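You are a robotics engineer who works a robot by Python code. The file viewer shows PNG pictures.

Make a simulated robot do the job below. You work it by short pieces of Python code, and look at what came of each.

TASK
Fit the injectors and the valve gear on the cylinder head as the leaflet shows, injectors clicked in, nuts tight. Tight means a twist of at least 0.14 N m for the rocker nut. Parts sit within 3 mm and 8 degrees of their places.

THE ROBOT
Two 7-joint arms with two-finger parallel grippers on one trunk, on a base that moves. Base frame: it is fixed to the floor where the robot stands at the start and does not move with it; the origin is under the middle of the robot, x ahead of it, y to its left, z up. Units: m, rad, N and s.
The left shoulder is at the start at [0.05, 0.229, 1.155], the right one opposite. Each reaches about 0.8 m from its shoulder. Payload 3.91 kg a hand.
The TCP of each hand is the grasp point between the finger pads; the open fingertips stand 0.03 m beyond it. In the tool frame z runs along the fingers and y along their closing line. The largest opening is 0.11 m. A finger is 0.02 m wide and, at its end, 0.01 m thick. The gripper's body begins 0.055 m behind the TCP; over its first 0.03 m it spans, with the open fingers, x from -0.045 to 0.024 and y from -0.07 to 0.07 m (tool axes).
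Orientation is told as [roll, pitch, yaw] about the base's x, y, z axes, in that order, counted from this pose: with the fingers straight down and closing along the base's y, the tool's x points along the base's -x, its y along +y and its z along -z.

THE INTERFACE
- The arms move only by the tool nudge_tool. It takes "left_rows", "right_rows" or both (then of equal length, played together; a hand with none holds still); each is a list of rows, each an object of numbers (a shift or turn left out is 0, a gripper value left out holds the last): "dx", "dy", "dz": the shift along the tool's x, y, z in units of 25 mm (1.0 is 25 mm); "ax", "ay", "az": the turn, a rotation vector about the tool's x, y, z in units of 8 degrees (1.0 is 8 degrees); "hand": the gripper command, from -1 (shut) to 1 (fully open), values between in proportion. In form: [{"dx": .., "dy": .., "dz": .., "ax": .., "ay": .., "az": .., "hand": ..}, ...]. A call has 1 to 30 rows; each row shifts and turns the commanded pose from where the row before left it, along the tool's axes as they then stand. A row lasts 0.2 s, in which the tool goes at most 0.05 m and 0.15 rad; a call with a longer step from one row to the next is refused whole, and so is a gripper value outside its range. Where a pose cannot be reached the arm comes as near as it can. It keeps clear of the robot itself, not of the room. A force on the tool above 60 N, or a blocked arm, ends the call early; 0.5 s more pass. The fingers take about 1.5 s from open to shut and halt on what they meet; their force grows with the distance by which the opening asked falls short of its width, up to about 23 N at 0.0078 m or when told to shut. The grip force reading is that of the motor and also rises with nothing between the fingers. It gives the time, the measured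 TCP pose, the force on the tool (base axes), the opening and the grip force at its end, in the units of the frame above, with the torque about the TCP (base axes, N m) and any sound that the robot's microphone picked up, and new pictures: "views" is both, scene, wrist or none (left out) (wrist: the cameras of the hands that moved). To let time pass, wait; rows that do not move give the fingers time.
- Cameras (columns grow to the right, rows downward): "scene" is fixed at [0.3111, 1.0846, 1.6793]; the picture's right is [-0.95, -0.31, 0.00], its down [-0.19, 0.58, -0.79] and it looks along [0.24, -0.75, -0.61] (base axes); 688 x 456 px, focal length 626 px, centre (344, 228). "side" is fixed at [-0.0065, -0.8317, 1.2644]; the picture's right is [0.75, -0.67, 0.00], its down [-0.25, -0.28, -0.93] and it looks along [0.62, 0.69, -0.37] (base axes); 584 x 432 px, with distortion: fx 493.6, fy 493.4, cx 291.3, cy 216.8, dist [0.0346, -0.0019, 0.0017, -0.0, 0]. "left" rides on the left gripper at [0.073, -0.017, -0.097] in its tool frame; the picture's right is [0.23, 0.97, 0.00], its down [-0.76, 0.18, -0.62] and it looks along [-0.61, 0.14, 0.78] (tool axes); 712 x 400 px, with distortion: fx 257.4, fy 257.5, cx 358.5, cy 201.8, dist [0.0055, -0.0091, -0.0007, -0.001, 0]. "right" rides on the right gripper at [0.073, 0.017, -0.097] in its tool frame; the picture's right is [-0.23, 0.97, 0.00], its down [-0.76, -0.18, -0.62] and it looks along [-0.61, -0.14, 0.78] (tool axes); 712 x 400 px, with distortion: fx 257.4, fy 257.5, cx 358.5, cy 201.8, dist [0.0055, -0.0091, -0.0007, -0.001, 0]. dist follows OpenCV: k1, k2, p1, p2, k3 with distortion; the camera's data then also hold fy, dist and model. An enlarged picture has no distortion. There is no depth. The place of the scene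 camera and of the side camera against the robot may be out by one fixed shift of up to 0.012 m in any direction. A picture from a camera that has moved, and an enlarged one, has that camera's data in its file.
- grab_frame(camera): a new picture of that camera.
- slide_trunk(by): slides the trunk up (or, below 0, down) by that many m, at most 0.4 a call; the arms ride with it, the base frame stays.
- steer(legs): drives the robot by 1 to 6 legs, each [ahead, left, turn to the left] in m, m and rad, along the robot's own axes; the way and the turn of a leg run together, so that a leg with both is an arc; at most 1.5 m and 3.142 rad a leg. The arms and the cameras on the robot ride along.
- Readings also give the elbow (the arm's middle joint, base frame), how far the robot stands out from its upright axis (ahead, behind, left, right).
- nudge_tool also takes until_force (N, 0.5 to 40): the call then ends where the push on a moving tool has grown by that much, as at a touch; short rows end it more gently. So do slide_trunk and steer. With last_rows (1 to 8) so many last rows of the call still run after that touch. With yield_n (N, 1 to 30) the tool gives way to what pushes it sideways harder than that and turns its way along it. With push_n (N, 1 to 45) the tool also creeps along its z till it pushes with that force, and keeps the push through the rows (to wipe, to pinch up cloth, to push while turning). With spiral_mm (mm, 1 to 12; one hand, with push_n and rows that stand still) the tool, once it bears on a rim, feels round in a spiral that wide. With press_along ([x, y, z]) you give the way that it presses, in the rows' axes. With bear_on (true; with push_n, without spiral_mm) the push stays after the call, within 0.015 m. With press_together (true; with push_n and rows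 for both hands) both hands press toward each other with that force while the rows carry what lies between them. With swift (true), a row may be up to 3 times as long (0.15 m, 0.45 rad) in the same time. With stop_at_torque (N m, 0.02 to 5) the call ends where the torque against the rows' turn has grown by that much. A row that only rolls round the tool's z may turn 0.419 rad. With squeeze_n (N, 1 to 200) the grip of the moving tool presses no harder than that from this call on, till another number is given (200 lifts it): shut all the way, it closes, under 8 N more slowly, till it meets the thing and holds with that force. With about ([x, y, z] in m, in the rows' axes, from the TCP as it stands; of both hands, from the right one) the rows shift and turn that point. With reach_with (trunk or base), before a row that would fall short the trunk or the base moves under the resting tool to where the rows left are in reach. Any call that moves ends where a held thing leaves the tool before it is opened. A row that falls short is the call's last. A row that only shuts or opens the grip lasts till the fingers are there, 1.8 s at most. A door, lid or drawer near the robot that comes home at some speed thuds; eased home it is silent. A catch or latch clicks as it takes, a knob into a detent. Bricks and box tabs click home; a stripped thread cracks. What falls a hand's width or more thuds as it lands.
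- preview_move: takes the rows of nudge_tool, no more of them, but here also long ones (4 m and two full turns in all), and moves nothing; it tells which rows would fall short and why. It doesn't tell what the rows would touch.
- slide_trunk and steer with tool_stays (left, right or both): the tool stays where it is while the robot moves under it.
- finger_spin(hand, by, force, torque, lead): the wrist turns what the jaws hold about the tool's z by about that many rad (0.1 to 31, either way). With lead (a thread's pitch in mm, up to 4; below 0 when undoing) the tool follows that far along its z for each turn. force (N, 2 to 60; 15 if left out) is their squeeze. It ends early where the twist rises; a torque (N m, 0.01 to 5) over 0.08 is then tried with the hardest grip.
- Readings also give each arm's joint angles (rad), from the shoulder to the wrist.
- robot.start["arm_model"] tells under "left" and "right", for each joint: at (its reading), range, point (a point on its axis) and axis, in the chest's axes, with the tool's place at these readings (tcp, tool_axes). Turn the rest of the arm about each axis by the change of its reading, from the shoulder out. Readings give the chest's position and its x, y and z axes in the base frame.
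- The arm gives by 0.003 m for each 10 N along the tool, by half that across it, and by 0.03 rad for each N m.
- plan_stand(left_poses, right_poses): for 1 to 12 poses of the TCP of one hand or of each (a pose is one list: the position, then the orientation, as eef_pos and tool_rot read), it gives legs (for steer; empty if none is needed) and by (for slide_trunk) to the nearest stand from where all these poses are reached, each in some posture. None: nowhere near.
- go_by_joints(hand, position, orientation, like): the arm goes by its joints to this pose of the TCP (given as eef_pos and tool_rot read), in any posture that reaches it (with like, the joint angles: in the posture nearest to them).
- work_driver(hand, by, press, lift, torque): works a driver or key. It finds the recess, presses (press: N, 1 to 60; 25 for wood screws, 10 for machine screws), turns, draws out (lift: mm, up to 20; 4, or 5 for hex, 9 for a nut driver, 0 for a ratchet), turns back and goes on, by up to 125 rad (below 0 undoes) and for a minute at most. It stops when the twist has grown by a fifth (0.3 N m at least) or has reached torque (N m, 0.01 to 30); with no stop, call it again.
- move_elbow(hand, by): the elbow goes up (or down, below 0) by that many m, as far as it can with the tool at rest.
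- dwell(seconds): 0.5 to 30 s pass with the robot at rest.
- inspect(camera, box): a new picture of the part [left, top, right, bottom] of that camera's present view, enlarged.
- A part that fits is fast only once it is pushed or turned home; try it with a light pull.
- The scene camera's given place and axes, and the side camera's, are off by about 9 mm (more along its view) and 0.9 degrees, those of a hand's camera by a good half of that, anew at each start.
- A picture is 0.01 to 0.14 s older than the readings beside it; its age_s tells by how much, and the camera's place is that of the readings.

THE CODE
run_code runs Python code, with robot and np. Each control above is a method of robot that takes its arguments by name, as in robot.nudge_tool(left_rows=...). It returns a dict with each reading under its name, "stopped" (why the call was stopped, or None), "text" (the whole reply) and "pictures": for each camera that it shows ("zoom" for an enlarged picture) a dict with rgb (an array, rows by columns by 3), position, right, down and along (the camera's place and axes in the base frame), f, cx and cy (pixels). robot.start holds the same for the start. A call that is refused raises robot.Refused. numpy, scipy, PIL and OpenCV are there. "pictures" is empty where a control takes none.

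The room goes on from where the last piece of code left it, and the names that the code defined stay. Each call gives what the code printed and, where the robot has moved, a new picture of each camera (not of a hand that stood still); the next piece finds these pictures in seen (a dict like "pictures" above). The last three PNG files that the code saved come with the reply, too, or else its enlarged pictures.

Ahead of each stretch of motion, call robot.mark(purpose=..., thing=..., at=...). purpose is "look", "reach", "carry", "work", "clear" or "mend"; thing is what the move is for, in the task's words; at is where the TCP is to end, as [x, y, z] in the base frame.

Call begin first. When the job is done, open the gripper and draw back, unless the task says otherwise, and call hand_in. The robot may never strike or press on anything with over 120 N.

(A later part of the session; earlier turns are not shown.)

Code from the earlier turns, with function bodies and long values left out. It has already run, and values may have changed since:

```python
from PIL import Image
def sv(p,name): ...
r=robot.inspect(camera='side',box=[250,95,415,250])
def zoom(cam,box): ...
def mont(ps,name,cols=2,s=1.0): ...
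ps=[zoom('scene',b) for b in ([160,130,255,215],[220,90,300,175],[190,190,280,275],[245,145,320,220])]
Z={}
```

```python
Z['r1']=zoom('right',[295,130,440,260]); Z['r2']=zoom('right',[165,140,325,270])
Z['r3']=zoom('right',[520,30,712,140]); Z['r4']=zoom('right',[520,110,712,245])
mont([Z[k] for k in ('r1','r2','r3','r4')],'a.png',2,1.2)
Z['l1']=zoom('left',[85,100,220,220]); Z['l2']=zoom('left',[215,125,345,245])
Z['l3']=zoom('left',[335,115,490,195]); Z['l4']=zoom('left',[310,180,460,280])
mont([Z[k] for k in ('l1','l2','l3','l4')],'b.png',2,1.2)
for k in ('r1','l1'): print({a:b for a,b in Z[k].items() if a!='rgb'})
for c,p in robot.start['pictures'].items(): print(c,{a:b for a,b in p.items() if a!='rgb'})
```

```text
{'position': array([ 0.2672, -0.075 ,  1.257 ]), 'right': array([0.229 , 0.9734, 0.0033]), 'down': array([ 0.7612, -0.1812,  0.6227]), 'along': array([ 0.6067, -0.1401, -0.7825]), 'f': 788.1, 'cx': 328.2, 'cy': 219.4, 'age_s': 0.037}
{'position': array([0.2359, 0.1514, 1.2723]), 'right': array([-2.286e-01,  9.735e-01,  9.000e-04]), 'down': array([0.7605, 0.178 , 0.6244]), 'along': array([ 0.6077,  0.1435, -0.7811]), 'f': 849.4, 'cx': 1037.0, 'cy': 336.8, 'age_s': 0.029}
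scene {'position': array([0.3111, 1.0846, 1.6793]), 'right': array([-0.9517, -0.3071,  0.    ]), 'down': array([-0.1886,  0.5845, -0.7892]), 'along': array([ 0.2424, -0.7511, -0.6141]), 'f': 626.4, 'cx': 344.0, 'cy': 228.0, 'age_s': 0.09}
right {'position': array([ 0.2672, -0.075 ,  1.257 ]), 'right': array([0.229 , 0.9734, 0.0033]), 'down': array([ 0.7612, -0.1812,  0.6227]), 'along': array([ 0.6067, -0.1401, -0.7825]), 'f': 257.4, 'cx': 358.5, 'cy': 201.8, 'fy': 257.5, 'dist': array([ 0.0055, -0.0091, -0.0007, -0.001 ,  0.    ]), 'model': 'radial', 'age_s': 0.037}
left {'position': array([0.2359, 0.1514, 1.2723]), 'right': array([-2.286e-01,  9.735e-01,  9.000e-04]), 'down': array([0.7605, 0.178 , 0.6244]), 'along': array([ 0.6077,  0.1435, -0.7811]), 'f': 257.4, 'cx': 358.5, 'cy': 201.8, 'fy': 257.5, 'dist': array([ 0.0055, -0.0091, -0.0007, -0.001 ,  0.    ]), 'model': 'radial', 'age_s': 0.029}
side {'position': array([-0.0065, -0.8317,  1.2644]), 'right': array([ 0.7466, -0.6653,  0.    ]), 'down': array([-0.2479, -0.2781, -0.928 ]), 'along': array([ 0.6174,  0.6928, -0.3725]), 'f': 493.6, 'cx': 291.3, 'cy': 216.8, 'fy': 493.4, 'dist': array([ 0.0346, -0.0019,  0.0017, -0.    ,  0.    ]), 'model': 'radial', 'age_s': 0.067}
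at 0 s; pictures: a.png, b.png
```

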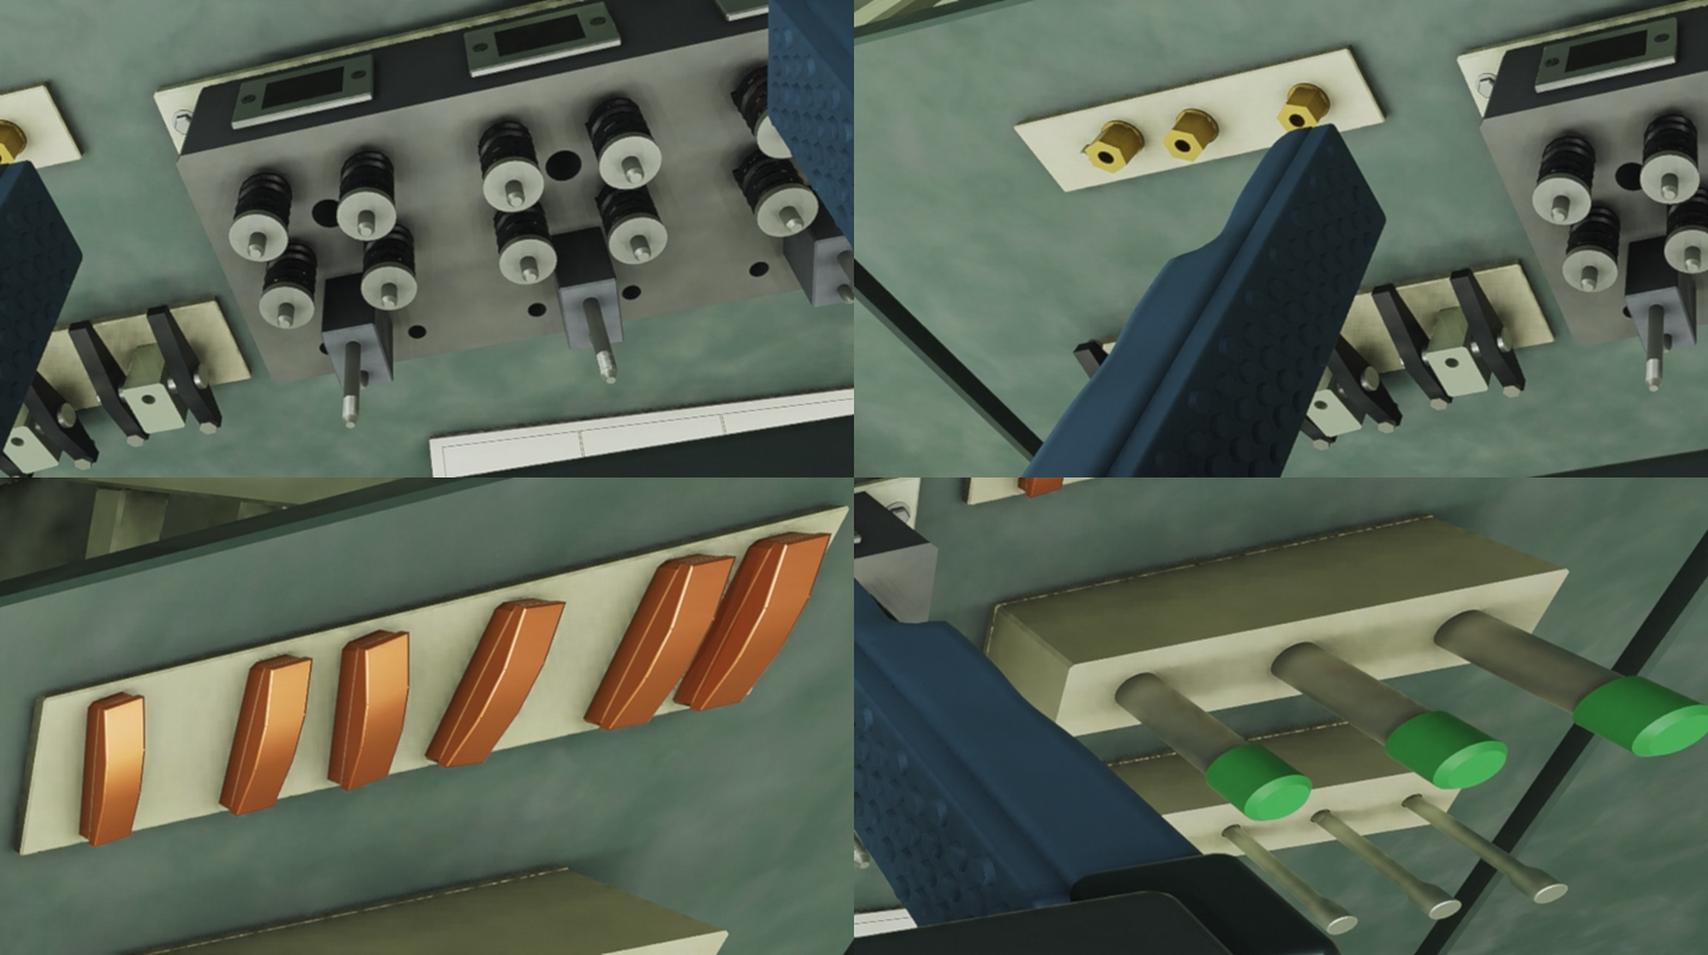

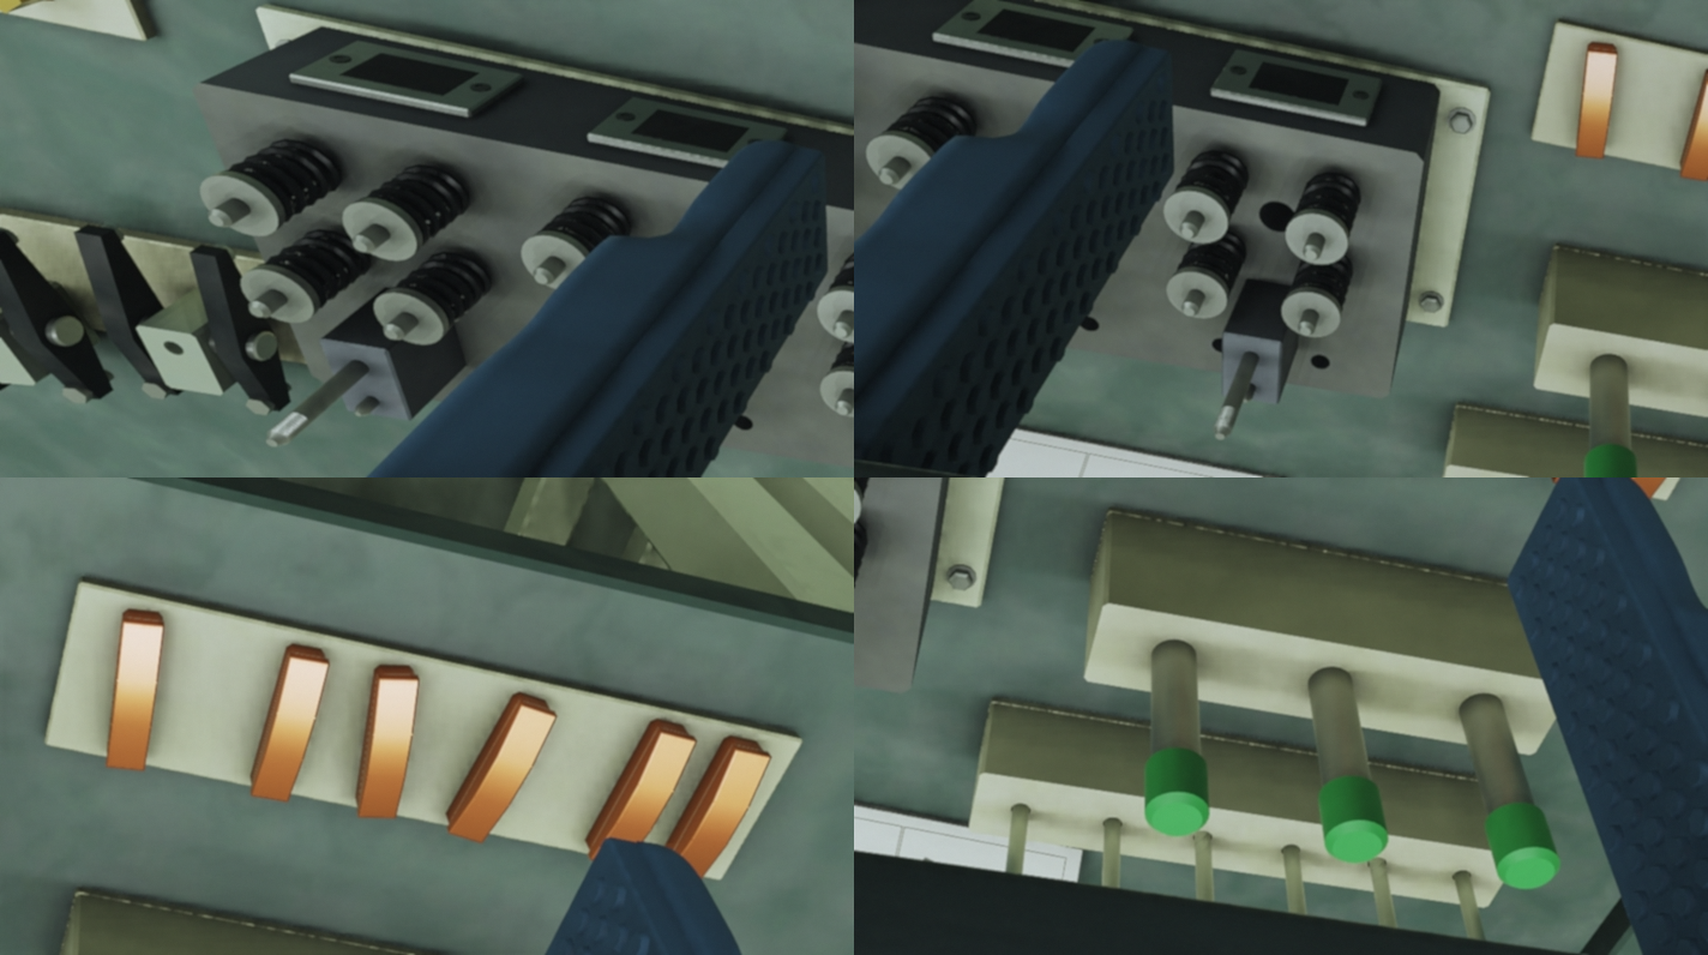

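```python
import cv2
from scipy.spatial.transform import Rotation as Rot
from scipy.optimize import least_squares
for k in Z: Z[k]['cam']={'s':'scene','d':'side','r':'right','l':'left'}[k[0]]
print({k:Z[k]['rgb'].shape for k in Z})
CAL={c:np.zeros(6) for c in ('scene','side','left','right')}
def campose(v,cal=None):
    c=(cal or CAL)[v['cam']]
    R=np.array([v['right'],v['down'],v['along']]).T
    u,s,vt=np.linalg.svd(R); R=u@vt
    p=np.array(v['position'])+R@c[:3]; R=R@Rot.from_rotvec(c[3:]).as_matrix()
    return p,R
def proj(v,P,cal=None):
    p,R=campose(v,cal); q=(np.atleast_2d(P)-p)@R
    uv=np.c_[v['f']*q[:,0]/q[:,2]+v['cx'],v['f']*q[:,1]/q[:,2]+v['cy']]
    return uv if np.ndim(P)>1 else uv[0]
def ray(v,uv,cal=None):
    p,R=campose(v,cal); d=R@np.array([(uv[0]-v['cx'])/v['f'],(uv[1]-v['cy'])/v['f'],1]); return p,d/np.linalg.norm(d)
def onz(v,uv,z):
    p,d=ray(v,uv); return p+d*(z-p[2])/d[2]
def tri(obs):
    A=np.zeros((3,3));b=np.zeros(3)
    for v,uv in obs:
        p,d=ray(v,uv);M=np.eye(3)-np.outer(d,d);A+=M;b+=M@p
    return np.linalg.solve(A,b)
OBS=[]
def add(k,off,s,d):
    for n,uv in d.items(): OBS.append((n,Z[k],np.array([(uv[0]-off[0])/s,(uv[1]-off[1])/s])))
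add('r1',(0,0),1.2,dict(v0FR=(254,253),v0FL=(365,229),v0BR=(285,321),v0BL=(390,300),v1FR=(517,201),v1FL=(634,176),v1BR=(532,276),v1BL=(642,253),v2BR=(797,226),st0=(350,424),st1=(611,379),h0L=(417,331),h1R=(537,310),h1L=(631,292),h2R=(759,269),ih1=(563,165)))
add('s_head1',(0,0),1.25,dict(v2BL=(383,151),v2FL=(500,175),v2BR=(419,74),v2FR=(532,96),h2L=(205,227),h1L=(294,57),dw2=(274,86)))
add('s_head2',(860,0),1.25,dict(v0BR=(1320,92),v0FR=(1449,114),v0BL=(1283,169),v0FL=(1417,192),v1BR=(1232,277),v1FR=(1372,302),v1BL=(1191,365),v1FL=(1334,392),v2BR=(1133,488),v2FR=(1280,517),st1=(1127,179),st2=(1018,391),h0L=(1071,270),h1L=(969,466),dw0=(1154,101),dw1=(1055,288),dw2=(943,502),ih1=(1265,477)))
add('d_head1',(0,0),1.4,dict(v0FR=(298,221),v0BR=(400,185),v0FL=(201,175),v0BL=(302,143),v1FR=(82,121),v1BR=(183,93),v1BL=(99,58),st0=(416,20),dw0=(459,126),h0R=(546,275),h1R=(146,100),dw1=(248,42)))
add('d_head2',(818,0),1.4,dict(v2FL=(1080,130),v2BL=(1186,104),v2FR=(1156,166),v2BR=(1264,138),v1FL=(1266,214),v1BL=(1374,184),v1FR=(1356,255),v1BR=(1465,223),v0FL=(1486,314),v0BL=(1596,279),v0FR=(1592,364),st1=(1487,60),h2R=(1424,232),dw2=(1338,89),dw1=(1536,168)))
add('l1',(0,0),1.2,dict(v0FR=(214,217),v0FL=(360,244),v0BR=(257,309),v0BL=(391,332),v1FR=(540,277),st0=(271,443)))
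add('l2',(854,0),1.2,dict(v1FL=(888,176),v2FR=(1187,229),v2FL=(1311,253),v2BR=(1191,304),v2BL=(1306,328),st2=(1220,435),h2L=(1320,361),h1L=(1090,323)))
add('s_inj',(860,570),1.25,dict(i0=(1345,624),i1=(1295,718),i2=(1241,821),p1=(1095,616),p2=(1056,673),p3=(1014,735),p4=(969,801),p5=(921,873)))
add('r4',(854,478),1.2,dict(i0=(1278,796),i1=(1473,764),i2=(1677,729),p3=(1342,924),p4=(1444,909),p5=(1549,893)))
add('l4',(854,478),1.2,dict(i0=(1176,815),i1=(1356,843),i2=(1528,869)))
add('s_rock',(0,570),1.25,dict(n0=(713,986),n1=(745,895),n2=(775,840),rk0=(230,883),rk1=(256,753),rk2=(366,637),st0=(362,815),st1=(267,999)))
add('d_nut',(0,0),1.25,dict(n0=(180,94),n1=(377,210),n2=(512,301)))
add('r2',(854,0),1.2,dict(n0=(1296,120),n1=(1182,146),n2=(1106,157),rk0=(1452,363),rk1=(1322,405)))
add('d_rock',(0,610),1.4,dict(rk0=(272,755),rk1=(611,867)))
add('d_rock2',(818,610),1.4,dict(rk2=(1254,821)))
add('l1',(0,0),1.2,dict(rk0=(174,348)))
def BA(OBS,sig=1.5,verbose=True):
    from collections import Counter
    cnt={}
    for n,v,uv in OBS: cnt.setdefault(n,set()).add(tuple(np.round(v['position'],3)))
    names=[n for n in cnt if len(cnt[n])>1]
    O=[o for o in OBS if o[0] in names]
    P0=np.array([tri([(v,uv) for m,v,uv in O if m==n]) for n in names])
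    cams=list(CAL)
    pri={'scene':[.009,.009,.012]+[.012]*3,'side':[.009,.009,.012]+[.012]*3,'left':[.003,.003,.004]+[.006]*3,'right':[.003,.003,.004]+[.006]*3}
    def f(x):
        cal={c:x[6*i:6*i+6] for i,c in enumerate(cams)}; P=x[24:].reshape(-1,3)
        r=[(proj(v,P[names.index(n)],cal)-uv)/sig for n,v,uv in O]
        return np.concatenate(r+[cal[c]/np.array(pri[c]) for c in cams])
    s=least_squares(f,np.r_[np.concatenate([CAL[c] for c in cams]),P0.ravel()],loss='soft_l1',x_scale=1e-3)
    for i,c in enumerate(cams): CAL[c]=s.x[6*i:6*i+6]
    r=f(s.x)[:2*len(O)].reshape(-1,2)*sig
    if verbose:
        print('rms',np.sqrt((r**2).mean()))
        for o,e in zip(O,r):
            if np.hypot(*e)>3: print('big',o[0],o[1]['cam'],e.round(1))
    return dict(zip(names,s.x[24:].reshape(-1,3)))
PT=BA(OBS)
np.set_printoptions(precision=4,suppress=True,linewidth=160)
print(CAL)
for n in sorted(PT): print(n,PT[n])
```

```text
{'s_head1': (456, 688, 3), 's_head2': (456, 688, 3), 's_rock': (456, 688, 3), 's_inj': (456, 688, 3), 'd_head1': (436, 584, 3), 'd_head2': (436, 584, 3), 'd_rock': (436, 584, 3), 'd_rock2': (436, 584, 3), 'd_nut': (436, 584, 3), 'd_br': (436, 584, 3), 's_br': (456, 688, 3), 's_br2': (456, 688, 3), 'r1': (398, 712, 3), 'r2': (398, 712, 3), 'r3': (398, 712, 3), 'r4': (398, 712, 3), 'l1': (398, 712, 3), 'l2': (398, 712, 3), 'l3': (398, 712, 3), 'l4': (398, 712, 3)}
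rms 7.793631595241724
big h1R right [  0.1 -47.3]
big v1FL left [106.8  19.1]
big v2BR left [-1.5  4.6]
{'scene': array([ 0.0001,  0.0007,  0.0075,  0.0097, -0.0053, -0.0105]), 'side': array([ 0.0039,  0.0003,  0.006 ,  0.007 ,  0.0065, -0.0023]), 'left': array([ 0.0036, -0.001 , -0.0044,  0.0014, -0.0033, -0.0001]), 'right': array([-0.0012,  0.0016,  0.0033,  0.0019,  0.0016,  0.0059])}
dw0 [ 0.6039 -0.1702  0.9188]
dw1 [ 0.6039 -0.0509  0.9186]
dw2 [0.6037 0.0687 0.9183]
h0L [ 0.6229 -0.1446  0.8643]
h1L [ 0.6225 -0.0252  0.864 ]
h1R [ 0.5416 -0.0721  0.9169]
h2L [0.6224 0.0938 0.8632]
h2R [0.6216 0.0419 0.8648]
i0 [0.5942 0.2466 0.953 ]
i1 [0.5942 0.3217 0.953 ]
i2 [0.5939 0.3961 0.9529]
ih1 [ 0.5334 -0.0513  0.8629]
n0 [ 0.4866 -0.3493  0.8136]
n1 [ 0.4872 -0.4188  0.8136]
n2 [ 0.484  -0.4645  0.8135]
p3 [0.7346 0.3469 0.9223]
p4 [0.735  0.3965 0.922 ]
p5 [0.7351 0.4464 0.9214]
rk0 [ 0.6665 -0.3293  0.834 ]
rk1 [ 0.6837 -0.4294  0.8339]
rk2 [ 0.6673 -0.5389  0.834 ]
st0 [ 0.5838 -0.1699  0.9622]
st1 [ 0.5832 -0.0513  0.9619]
st2 [0.5825 0.0686 0.9619]
v0BL [ 0.5539 -0.1441  0.9176]
v0BR [ 0.5539 -0.1956  0.9176]
v0FL [ 0.5102 -0.1445  0.9175]
v0FR [ 0.5101 -0.1963  0.9175]
v1BL [ 0.5535 -0.0254  0.9172]
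v1BR [ 0.5539 -0.0765  0.9175]
v1FL [ 0.5093 -0.0264  0.9172]
v1FR [ 0.5098 -0.0768  0.9177]
v2BL [0.5535 0.094  0.9167]
v2BR [0.5536 0.0425 0.917 ]
v2FL [0.5093 0.0939 0.9167]
v2FR [0.5094 0.042  0.9167]
at 0 s; pictures: none, as the robot has not moved
```

```python
OBS=[(('h0L' if (n=='h1R' and v is Z['d_head1']) else 'v1FR' if (n=='v1FL' and v is Z['l2']) else n),v,uv) for n,v,uv in OBS]
PT=BA(OBS); print(CAL)
for n in ('v0FR','v2BL','st1','h1L','h1R','i0','i2','p5'): print(n,PT[n])
S0=dict(robot.start['pictures']['scene']);S0['cam']='scene'
D0=dict(robot.start['pictures']['side']);D0['cam']='side'
for nm,a,b in [('leaf top right',(260,79),(410,119)),('leaf bottom right',(318,185),(358,246)),('leaf top left',(152,163),(293,101))]:
    print(nm,tri([(S0,a),(D0,b)]))
print('leaf bottom left',onz(S0,(233,289),0.785))
print('head corner bottom',tri([(Z['s_head2'],((1531-860)/1.25,208/1.25)),(Z['d_head1'],(313/1.4,432/1.4))]))
for uv in [(413,440),(467,240),(499,130)]: print('edge',onz(S0,uv,0.785))
print('bridge',onz(S0,(405,315),0.81),onz(S0,(373,409),0.81))
L=[[0.735,0.446,0.94,0,0,0],[0.735,0.446,1.02,0,0,0],[0.623,-0.196,0.95,0,0,0],[0.623,-0.196,1.04,0,0,0],[0.532,-0.17,1.1,0,0,0],[0.47,0.45,0.825,0,0,1.57],[0.47,0.2,0.825,0,0,1.57]]
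Rr=[[0.68,-0.54,0.85,0,0,1.57],[0.59,0.07,0.97,0,0,1.57],[0.59,0.07,1.05,0,0,0],[0.485,-0.35,0.825,0,0,0]]
print(robot.plan_stand(left_poses=L))
print(robot.plan_stand(right_poses=Rr))
print(robot.plan_stand(left_poses=L,right_poses=Rr))
z=zoom('scene',[400,200,688,456]); mont([z],'a.png',1,1.5)
```

```text
rms 9.38931249880083
big h0L right [90.2  2. ]
big h0L scene [17.5  0.7]
big h0L side [108.4   0.2]
big v2BR left [-1.   4.8]
{'scene': array([-0.0006,  0.0016,  0.008 ,  0.0103, -0.0051, -0.0098]), 'side': array([ 0.0035,  0.0002,  0.0053,  0.0066,  0.0073, -0.0025]), 'left': array([ 0.003 , -0.0012, -0.0048,  0.0009, -0.0019, -0.0001]), 'right': array([-0.001 ,  0.0018,  0.0031,  0.0021,  0.0013,  0.0061])}
v0FR [ 0.5104 -0.1964  0.9172]
v2BL [0.5539 0.0939 0.9163]
st1 [ 0.5835 -0.0513  0.9616]
h1L [ 0.6228 -0.0251  0.8638]
Traceback (most recent call last):
  File "code6", line 4, in <module>
    for n in ('v0FR','v2BL','st1','h1L','h1R','i0','i2','p5'): print(n,PT[n])
                                                                       ~~^^^
KeyError: 'h1R'
at 0 s; pictures: none, as the robot has not moved
```

```python
OBS=[(('h2R' if (n=='h0L' and v is Z['d_head1']) else n),v,uv) for n,v,uv in OBS]
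PT=BA(OBS); print(CAL)
for n in ('v0FR','v2BL','st1','h1L','h2R','i0','i2','p5'): print(n,PT[n])
S0=dict(robot.start['pictures']['scene']);S0['cam']='scene'
D0=dict(robot.start['pictures']['side']);D0['cam']='side'
for nm,a,b in [('leaf top right',(260,79),(410,119)),('leaf bottom right',(318,185),(358,246)),('leaf top left',(152,163),(293,101))]:
    print(nm,tri([(S0,a),(D0,b)]))
print('leaf bottom left',onz(S0,(233,289),0.785))
print('head corner',tri([(Z['s_head2'],((1531-860)/1.25,208/1.25)),(Z['d_head1'],(313/1.4,432/1.4))]))
for uv in [(413,440),(467,240),(499,130)]: print('edge',onz(S0,uv,0.785))
print('bridge',onz(S0,(405,315),0.81),onz(S0,(373,409),0.81))
L=[[0.735,0.446,0.94,0,0,0],[0.735,0.446,1.02,0,0,0],[0.623,-0.196,0.95,0,0,0],[0.623,-0.196,1.04,0,0,0],[0.532,-0.17,1.1,0,0,0],[0.47,0.45,0.825,0,0,1.57],[0.47,0.2,0.825,0,0,1.57]]
Rr=[[0.68,-0.54,0.85,0,0,1.57],[0.59,0.07,0.97,0,0,1.57],[0.59,0.07,1.05,0,0,0],[0.485,-0.35,0.825,0,0,0]]
for kw in (dict(left_poses=L),dict(right_poses=Rr),dict(left_poses=L,right_poses=Rr)):
    print(robot.plan_stand(**kw))
z=zoom('scene',[400,200,688,456]); mont([z],'a.png',1,1.5)
```

```text
rms 0.5677183323514694
big v2BR left [-1.   4.8]
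{'scene': array([-0.0007,  0.0014,  0.0072,  0.0101, -0.005 , -0.0099]), 'side': array([ 0.0033,  0.0002,  0.0058,  0.0068,  0.0073, -0.0027]), 'left': array([ 0.0029, -0.0012, -0.0049,  0.001 , -0.002 , -0.0002]), 'right': array([-0.001 ,  0.0018,  0.0032,  0.002 ,  0.0013,  0.0061])}
v0FR [ 0.5102 -0.1964  0.9174]
v2BL [0.5538 0.0939 0.9164]
st1 [ 0.5834 -0.0513  0.9618]
h1L [ 0.6228 -0.0252  0.8638]
h2R [0.6223 0.0421 0.8643]
i0 [0.5945 0.2468 0.9529]
i2 [0.5943 0.3965 0.9528]
p5 [0.7356 0.4467 0.9213]
leaf top right [ 0.9423 -0.1815  1.0579]
leaf bottom right [ 0.798  -0.1743  0.7888]
leaf top left [0.9708 0.2366 1.0543]
leaf bottom left [0.8302 0.2446 0.785 ]
head corner [ 0.4849 -0.2334  0.8642]
edge [0.3929 0.4745 0.785 ]
edge [ 0.3979 -0.0753  0.785 ]
edge [ 0.3964 -0.6281  0.785 ]
bridge [0.4695 0.2279 0.81  ] [0.4669 0.4556 0.81  ]
{'stopped': None, 'text': 'legs: [[0.075, 0.075, 0.0], [0.0, 0.0, -1.047]]\nby: 0.0', 'legs': [[0.075, 0.075, 0.0], [0.0, 0.0, -1.047]], 'by': 0.0, 'pictures': {}}
{'stopped': None, 'text': 'legs: [[0.15, -0.075, 0.0], [0.0, 0.0, 0.524]]\nby: 0.0', 'legs': [[0.15, -0.075, 0.0], [0.0, 0.0, 0.524]], 'by': 0.0, 'pictures': {}}
{'stopped': None, 'text': 'legs: None\nby: None', 'legs': None, 'by': None, 'pictures': {}}
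at 0 s; pictures: scene, side, a.png
```

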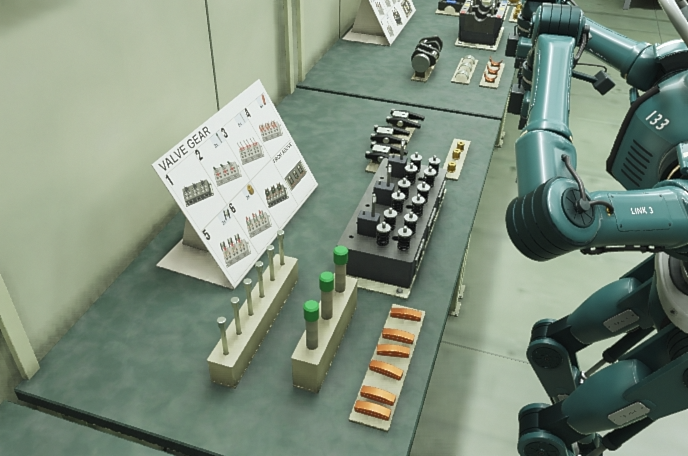

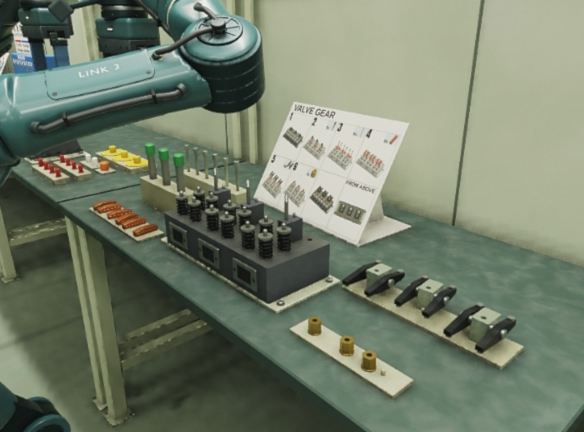

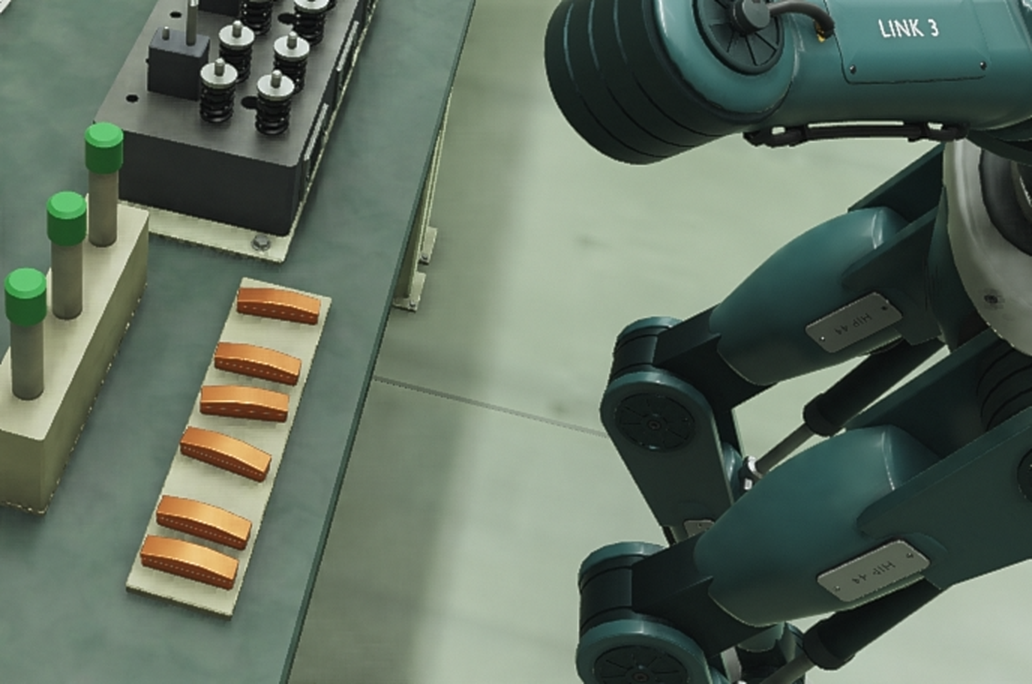

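```python
def ony(v,uv,y):
    p,d=ray(v,uv); return p+d*(y-p[1])/d[1]
print('right knee front',[ony(S0,(527,350),y) for y in (-0.07,-0.11,-0.15)])
print('left knee front',[ony(S0,(518,432),y) for y in (0.07,0.11,0.15)])
print('knee tri',tri([(S0,(519,425)),(D0,(66,428))]))
print('thigh top',ony(S0,(600,362),0.11),ony(S0,(640,352),0.11), 'chest',ony(S0,(612,150),0.0),ony(S0,(610,170),0.05))
AM=robot.start['arm_model']
R0=np.diag([-1.,1,-1])
def rotm(rpy): return Rot.from_euler('xyz',rpy).as_matrix()@R0
def FK(h,q):
    m=AM[h]; R=np.eye(3); t=np.zeros(3); pts=[]
    for a,p,q0,qq in zip(m['axis'],m['point'],m['at'],q):
        a=np.array(a);a=a/np.linalg.norm(a);p=np.array(p)
        pts.append(R@p+t)
        Rj=Rot.from_rotvec(a*(qq-q0)).as_matrix()
        t=t+R@(p-Rj@p); R=R@Rj
    return R@np.array(m['tcp'])+t, R@np.array(m['tool_axes']).T, pts
def IK(h,p,R,q0):
    lo,hi=np.array(AM[h]['range']).T
    def f(q):
        P,RR,_=FK(h,q); return np.r_[(P-p)*100,Rot.from_matrix(RR@R.T).as_rotvec()*20,(q-q0)*0.02]
    s=least_squares(f,np.clip(q0,lo+.02,hi-.02),bounds=(lo+.01,hi-.01)); e=f(s.x)
    return s.x,np.linalg.norm(e[:3])/100,np.linalg.norm(e[3:6])/20
L2=L+[[0.47,0.45,0.825,0,0,-1.57],[0.47,0.2,0.825,0,0,-1.57],[0.532,-0.196,0.95,0,0,1.57],[0.532,-0.196,0.95,0,0,-1.57]]
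R2=Rr+[[0.68,-0.54,0.85,0,0,-1.57],[0.59,0.07,0.97,0,0,-1.57]]
for b in ([0.17,-0.0],[0.2,-0.02]):
    print(b)
    for h,PP in (('left',L2),('right',R2)):
        for P in PP:
            q,e1,e2=IK(h,np.array(P[:3])-[b[0],b[1],1.1553],rotm(P[3:]),np.array(AM[h]['at'])+np.array([0,0,0,0,0,0,0]))
            print(h,P,q.round(2),round(e1,4),round(e2,3))
```

```text
right knee front [array([ 0.2099, -0.07  ,  0.487 ]), array([ 0.2063, -0.11  ,  0.4457]), array([ 0.2028, -0.15  ,  0.4044])]
left knee front [array([0.1931, 0.07  , 0.3446]), array([0.1978, 0.11  , 0.3973]), array([0.2026, 0.15  , 0.4499])]
knee tri [0.1986 0.1182 0.4336]
thigh top [0.0836 0.11   0.688 ] [0.0217 0.11   0.7406] chest [0.1646 0.     1.1069] [0.1651 0.05   1.0943]
[0.17, -0.0]
left [0.735, 0.446, 0.94, 0, 0, 0] [ 1.54  0.89 -1.61  1.02 -1.57  1.5  -2.99] 0.004 0.031
left [0.735, 0.446, 1.02, 0, 0, 0] [ 1.68  0.89 -1.58  1.01 -1.57  1.66 -2.99] 0.0049 0.035
left [0.623, -0.196, 0.95, 0, 0, 0] [ 1.53 -0.39 -1.57  0.84 -1.61  1.52 -1.91] 0.007 0.033
left [0.623, -0.196, 1.04, 0, 0, 0] [ 1.76 -0.39 -1.57  0.82 -1.4   1.6  -1.93] 0.0084 0.04
left [0.532, -0.17, 1.1, 0, 0, 0] [ 1.85 -0.28 -1.42  1.21 -1.35  1.73 -1.61] 0.0 0.0
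left [0.47, 0.45, 0.825, 0, 0, 1.57] [ 1.26  1.64 -1.76  2.01 -1.78  1.11 -1.16] 0.0 0.0
left [0.47, 0.2, 0.825, 0, 0, 1.57] [ 0.99  1.01 -1.5   2.29 -2.08  1.46 -0.28] 0.0 0.0
left [0.47, 0.45, 0.825, 0, 0, -1.57] [ 1.66  1.3  -2.56  2.23 -2.63  1.14 -2.99] 0.0791 0.548
left [0.47, 0.2, 0.825, 0, 0, -1.57] [ 1.9   0.66 -2.56  2.32 -1.99  0.86 -2.99] 0.0053 0.044
left [0.532, -0.196, 0.95, 0, 0, 1.57] [ 1.57 -0.35 -1.62  1.19 -1.56  1.53 -0.03] 0.0 0.0
left [0.532, -0.196, 0.95, 0, 0, -1.57] [ 1.61 -0.32 -1.66  1.32 -1.57  1.46 -2.99] 0.0118 0.104
right [0.68, -0.54, 0.85, 0, 0, 1.57] [ 1.17  0.77 -2.56  0.04 -2.85 -1.36 -2.53] 0.0482 0.58
right [0.59, 0.07, 0.97, 0, 0, 1.57] [ 1.69  0.07 -1.69  1.64 -1.57  1.45 -2.99] 0.0191 0.179
right [0.59, 0.07, 1.05, 0, 0, 0] [ 1.64  0.03 -1.38  1.45 -1.53  1.77 -1.71] 0.0 0.0
right [0.485, -0.35, 0.825, 0, 0, 0] [ 1.15  1.44 -1.64  2.16 -1.9   1.2  -2.35] 0.0 0.0
right [0.68, -0.54, 0.85, 0, 0, -1.57] [ 1.24  1.02 -1.41  0.9  -1.63  1.37 -1.7 ] 0.0 0.0
right [0.59, 0.07, 0.97, 0, 0, -1.57] [ 1.47  0.04 -1.44  1.49 -1.68  1.69 -0.14] 0.0 0.0
[0.2, -0.02]
left [0.735, 0.446, 0.94, 0, 0, 0] [ 1.54  1.01 -1.61  1.14 -1.57  1.5  -2.99] 0.0029 0.023
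left [0.735, 0.446, 1.02, 0, 0, 0] [ 1.68  1.   -1.57  1.13 -1.57  1.68 -2.99] 0.0036 0.027
left [0.623, -0.196, 0.95, 0, 0, 0] [ 1.56 -0.32 -1.61  1.03 -1.56  1.53 -1.79] 0.0 0.0
left [0.623, -0.196, 1.04, 0, 0, 0] [ 1.73 -0.33 -1.51  0.99 -1.45  1.66 -1.81] 0.0 0.0
left [0.532, -0.17, 1.1, 0, 0, 0] [ 1.84 -0.21 -1.4   1.41 -1.32  1.72 -1.49] 0.0 0.0
left [0.47, 0.45, 0.825, 0, 0, 1.57] [ 1.3   1.74 -1.83  2.03 -1.78  1.08 -1.24] 0.0 0.0
left [0.47, 0.2, 0.825, 0, 0, 1.57] [ 0.97  1.13 -1.54  2.39 -2.12  1.42 -0.27] 0.0 0.0
left [0.47, 0.45, 0.825, 0, 0, -1.57] [ 1.56  1.43 -2.56  2.24 -2.82  1.09 -2.99] 0.0875 0.57
left [0.47, 0.2, 0.825, 0, 0, -1.57] [ 1.86  0.8  -2.56  2.41 -2.1   0.95 -2.99] 0.006 0.044
left [0.532, -0.196, 0.95, 0, 0, 1.57] [ 1.55 -0.28 -1.6   1.39 -1.59  1.54  0.1 ] 0.0 0.0
left [0.532, -0.196, 0.95, 0, 0, -1.57] [ 1.58 -0.27 -1.63  1.42 -1.57  1.51 -2.99] 0.0033 0.029
right [0.68, -0.54, 0.85, 0, 0, 1.57] [ 1.66  1.2  -2.56  1.41 -2.85  0.02 -2.99] 0.0748 0.704
right [0.59, 0.07, 0.97, 0, 0, 1.57] [ 1.64  0.01 -1.63  1.63 -1.57  1.51 -2.99] 0.0128 0.117
right [0.59, 0.07, 1.05, 0, 0, 0] [ 1.64 -0.02 -1.38  1.5  -1.51  1.76 -1.61] 0.0 0.0
right [0.485, -0.35, 0.825, 0, 0, 0] [ 1.13  1.46 -1.68  2.28 -1.98  1.2  -2.24] 0.0 0.0
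right [0.68, -0.54, 0.85, 0, 0, -1.57] [ 1.21  1.15 -1.42  1.16 -1.63  1.35 -1.56] 0.0 0.0
right [0.59, 0.07, 0.97, 0, 0, -1.57] [ 1.47 -0.01 -1.45  1.54 -1.68  1.69 -0.04] 0.0 0.0
at 0 s; pictures: none, as the robot has not moved
```

```python
ST={k:v for k,v in robot.start.items() if k not in ('pictures','arm_model')}
def upd(r):
    for k,v in r.items():
        if k not in('pictures',): ST[k]=v
    return r
def pose(h): return np.array(ST[h+'_eef_pos']),rotm(ST[h+'_tool_rot'])
def yawR(y): return rotm([0,0,y])
def mkrows(p,R,poses):
    rows=[]
    for P,RR,g in poses:
        d=R.T@(P-p)/0.025; w=Rot.from_matrix(R.T@RR).as_rotvec()/np.radians(8)
        row=dict(dx=float(d[0]),dy=float(d[1]),dz=float(d[2]),ax=float(w[0]),ay=float(w[1]),az=float(w[2]))
        if g is not None: row['hand']=float(g)
        rows.append(row); p,R=P,RR
    return rows
def prev(h,PP,b):
    p,R=pose(h)
    rows=mkrows(p,R,[(np.array(P[:3])-[b[0],b[1],0],yawR(P[3]),None) for P in PP])
    r=robot.preview_move(**{h+'_rows':rows}); return r
b=[0.19,-0.01]; Y=np.pi/2
r=prev('left',[[0.594,0.247,1.05,Y],[0.594,0.247,0.96,Y],[0.594,0.396,1.1,Y],[0.735,0.447,0.93,Y],[0.735,0.447,1.06,Y],[0.47,0.456,0.825,Y],[0.47,0.228,0.825,Y],[0.47,0.228,1.02,Y],[0.532,0.094,0.95,Y]],b); print(r)
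r=prev('right',[[0.56,-0.45,1.16,0],[0.68,-0.54,0.95,-Y],[0.68,-0.54,0.84,-Y],[0.485,-0.35,0.825,-0.8],[0.485,-0.35,1.02,-0.8]],b); print(r)
r=prev('left',[[0.532,-0.05,1.12,Y],[0.532,-0.17,1.12,Y],[0.623,-0.196,1.05,Y],[0.623,-0.196,0.94,Y]],b); print(r)
```

```text
{'stopped': None, 'text': 'every row is in reach', 'every row is in reach': '', 'pictures': {}}
{'stopped': None, 'text': 'every row is in reach', 'every row is in reach': '', 'pictures': {}}
{'stopped': None, 'text': 'left hand would fall short: row 1, 2, 3, 4 (row 1: the arm would meet the other arm; short by 0.034 m and 0.227 rad; another posture of the arm reaches the last pose; with reach_with the robot looks for a place from which the rows are in reach)', 'left hand would fall short': 'row 1, 2, 3, 4 (row 1: the arm would meet the other arm; short by 0.034 m and 0.227 rad; another posture of the arm reaches the last pose; with reach_with the robot looks for a place from which the rows are in reach)', 'pictures': {}}
at 0 s; pictures: scene, side
```

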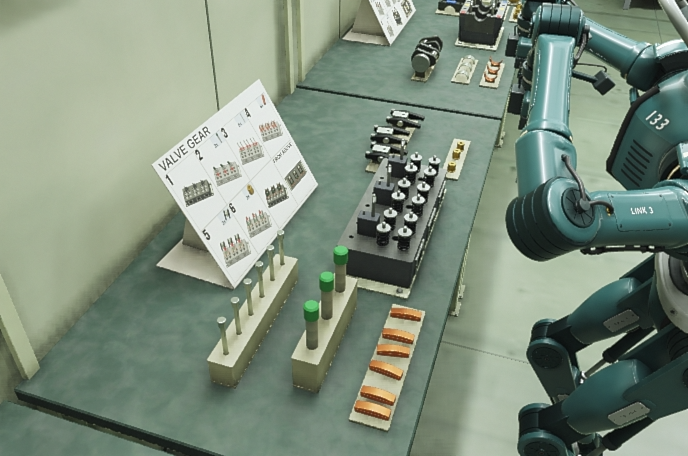

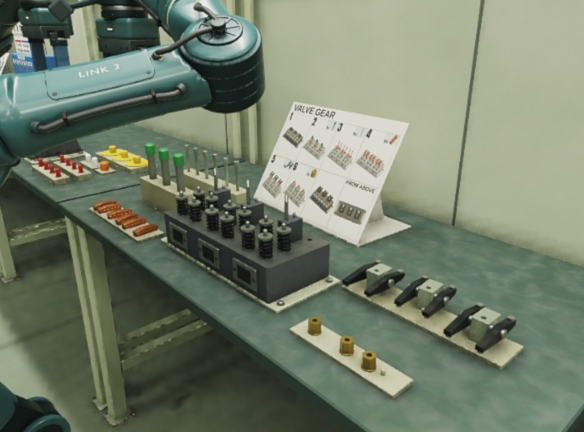

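```python
BASE={c:dict(robot.start['pictures'][c],cam=c) for c in CAL}
def look(cam,P,k=6.0,base=None):
    v=base or dict(robot.grab_frame(camera=cam)['pictures'][cam],cam=cam)
    H,W=v['rgb'].shape[:2]; u=proj(v,np.array(P,float)); w,h=W/k/2,H/k/2
    u=np.clip(u,[w,h],[W-w-1,H-h-1])
    z=zoom(cam,[float(u[0]-w),float(u[1]-h),float(u[0]+w),float(u[1]+h)]); z['cam']=cam
    if cam in('left','right'): z['tool']=pose(cam)
    return z
T0={}
tg={'c0':[0.56,-0.17,0.91],'c1':[0.56,-0.05,0.91],'c2':[0.56,0.07,0.91],'i0':[0.594,0.247,0.91],'i2':[0.594,0.37,0.91],'p0':[0.735,0.23,0.89],'p2':[0.735,0.32,0.89],'p4':[0.735,0.42,0.89],'b0':[0.47,0.27,0.8],'b4':[0.47,0.41,0.8],'rk0':[0.665,-0.33,0.82],'rk1':[0.675,-0.43,0.82],'rk2':[0.665,-0.54,0.82],'n':[0.485,-0.41,0.8]}
for c in CAL:
    for n,P in tg.items():
        u=proj(BASE[c],np.array(P)); H,W=BASE[c]['rgb'].shape[:2]
        if 0<u[0]<W and 0<u[1]<H: T0[c,n]=look(c,P,base=BASE[c])
print(len(T0),T0['scene','c0']['f'],T0['side','c0']['f'],T0['left','c2']['f'])
mont([T0['scene',n] for n in ('i0','i2','p0','p4')],'a.png',2,1.2)
mont([T0['side',n] for n in ('i0','p0','rk0','rk1')],'b.png',2,1.4)
# leaflet icons
mont([zoom('side',[322,118,346,136]),zoom('side',[346,120,370,138]),zoom('side',[376,128,400,146]),zoom('side',[286,156,310,174]),zoom('side',[330,190,374,228]),zoom('side',[306,178,342,214])],'c.png',3,1.0)
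```

```text
55 3757.5 2960.6 1536.5
at 0 s; pictures: a.png, b.png, c.png
```

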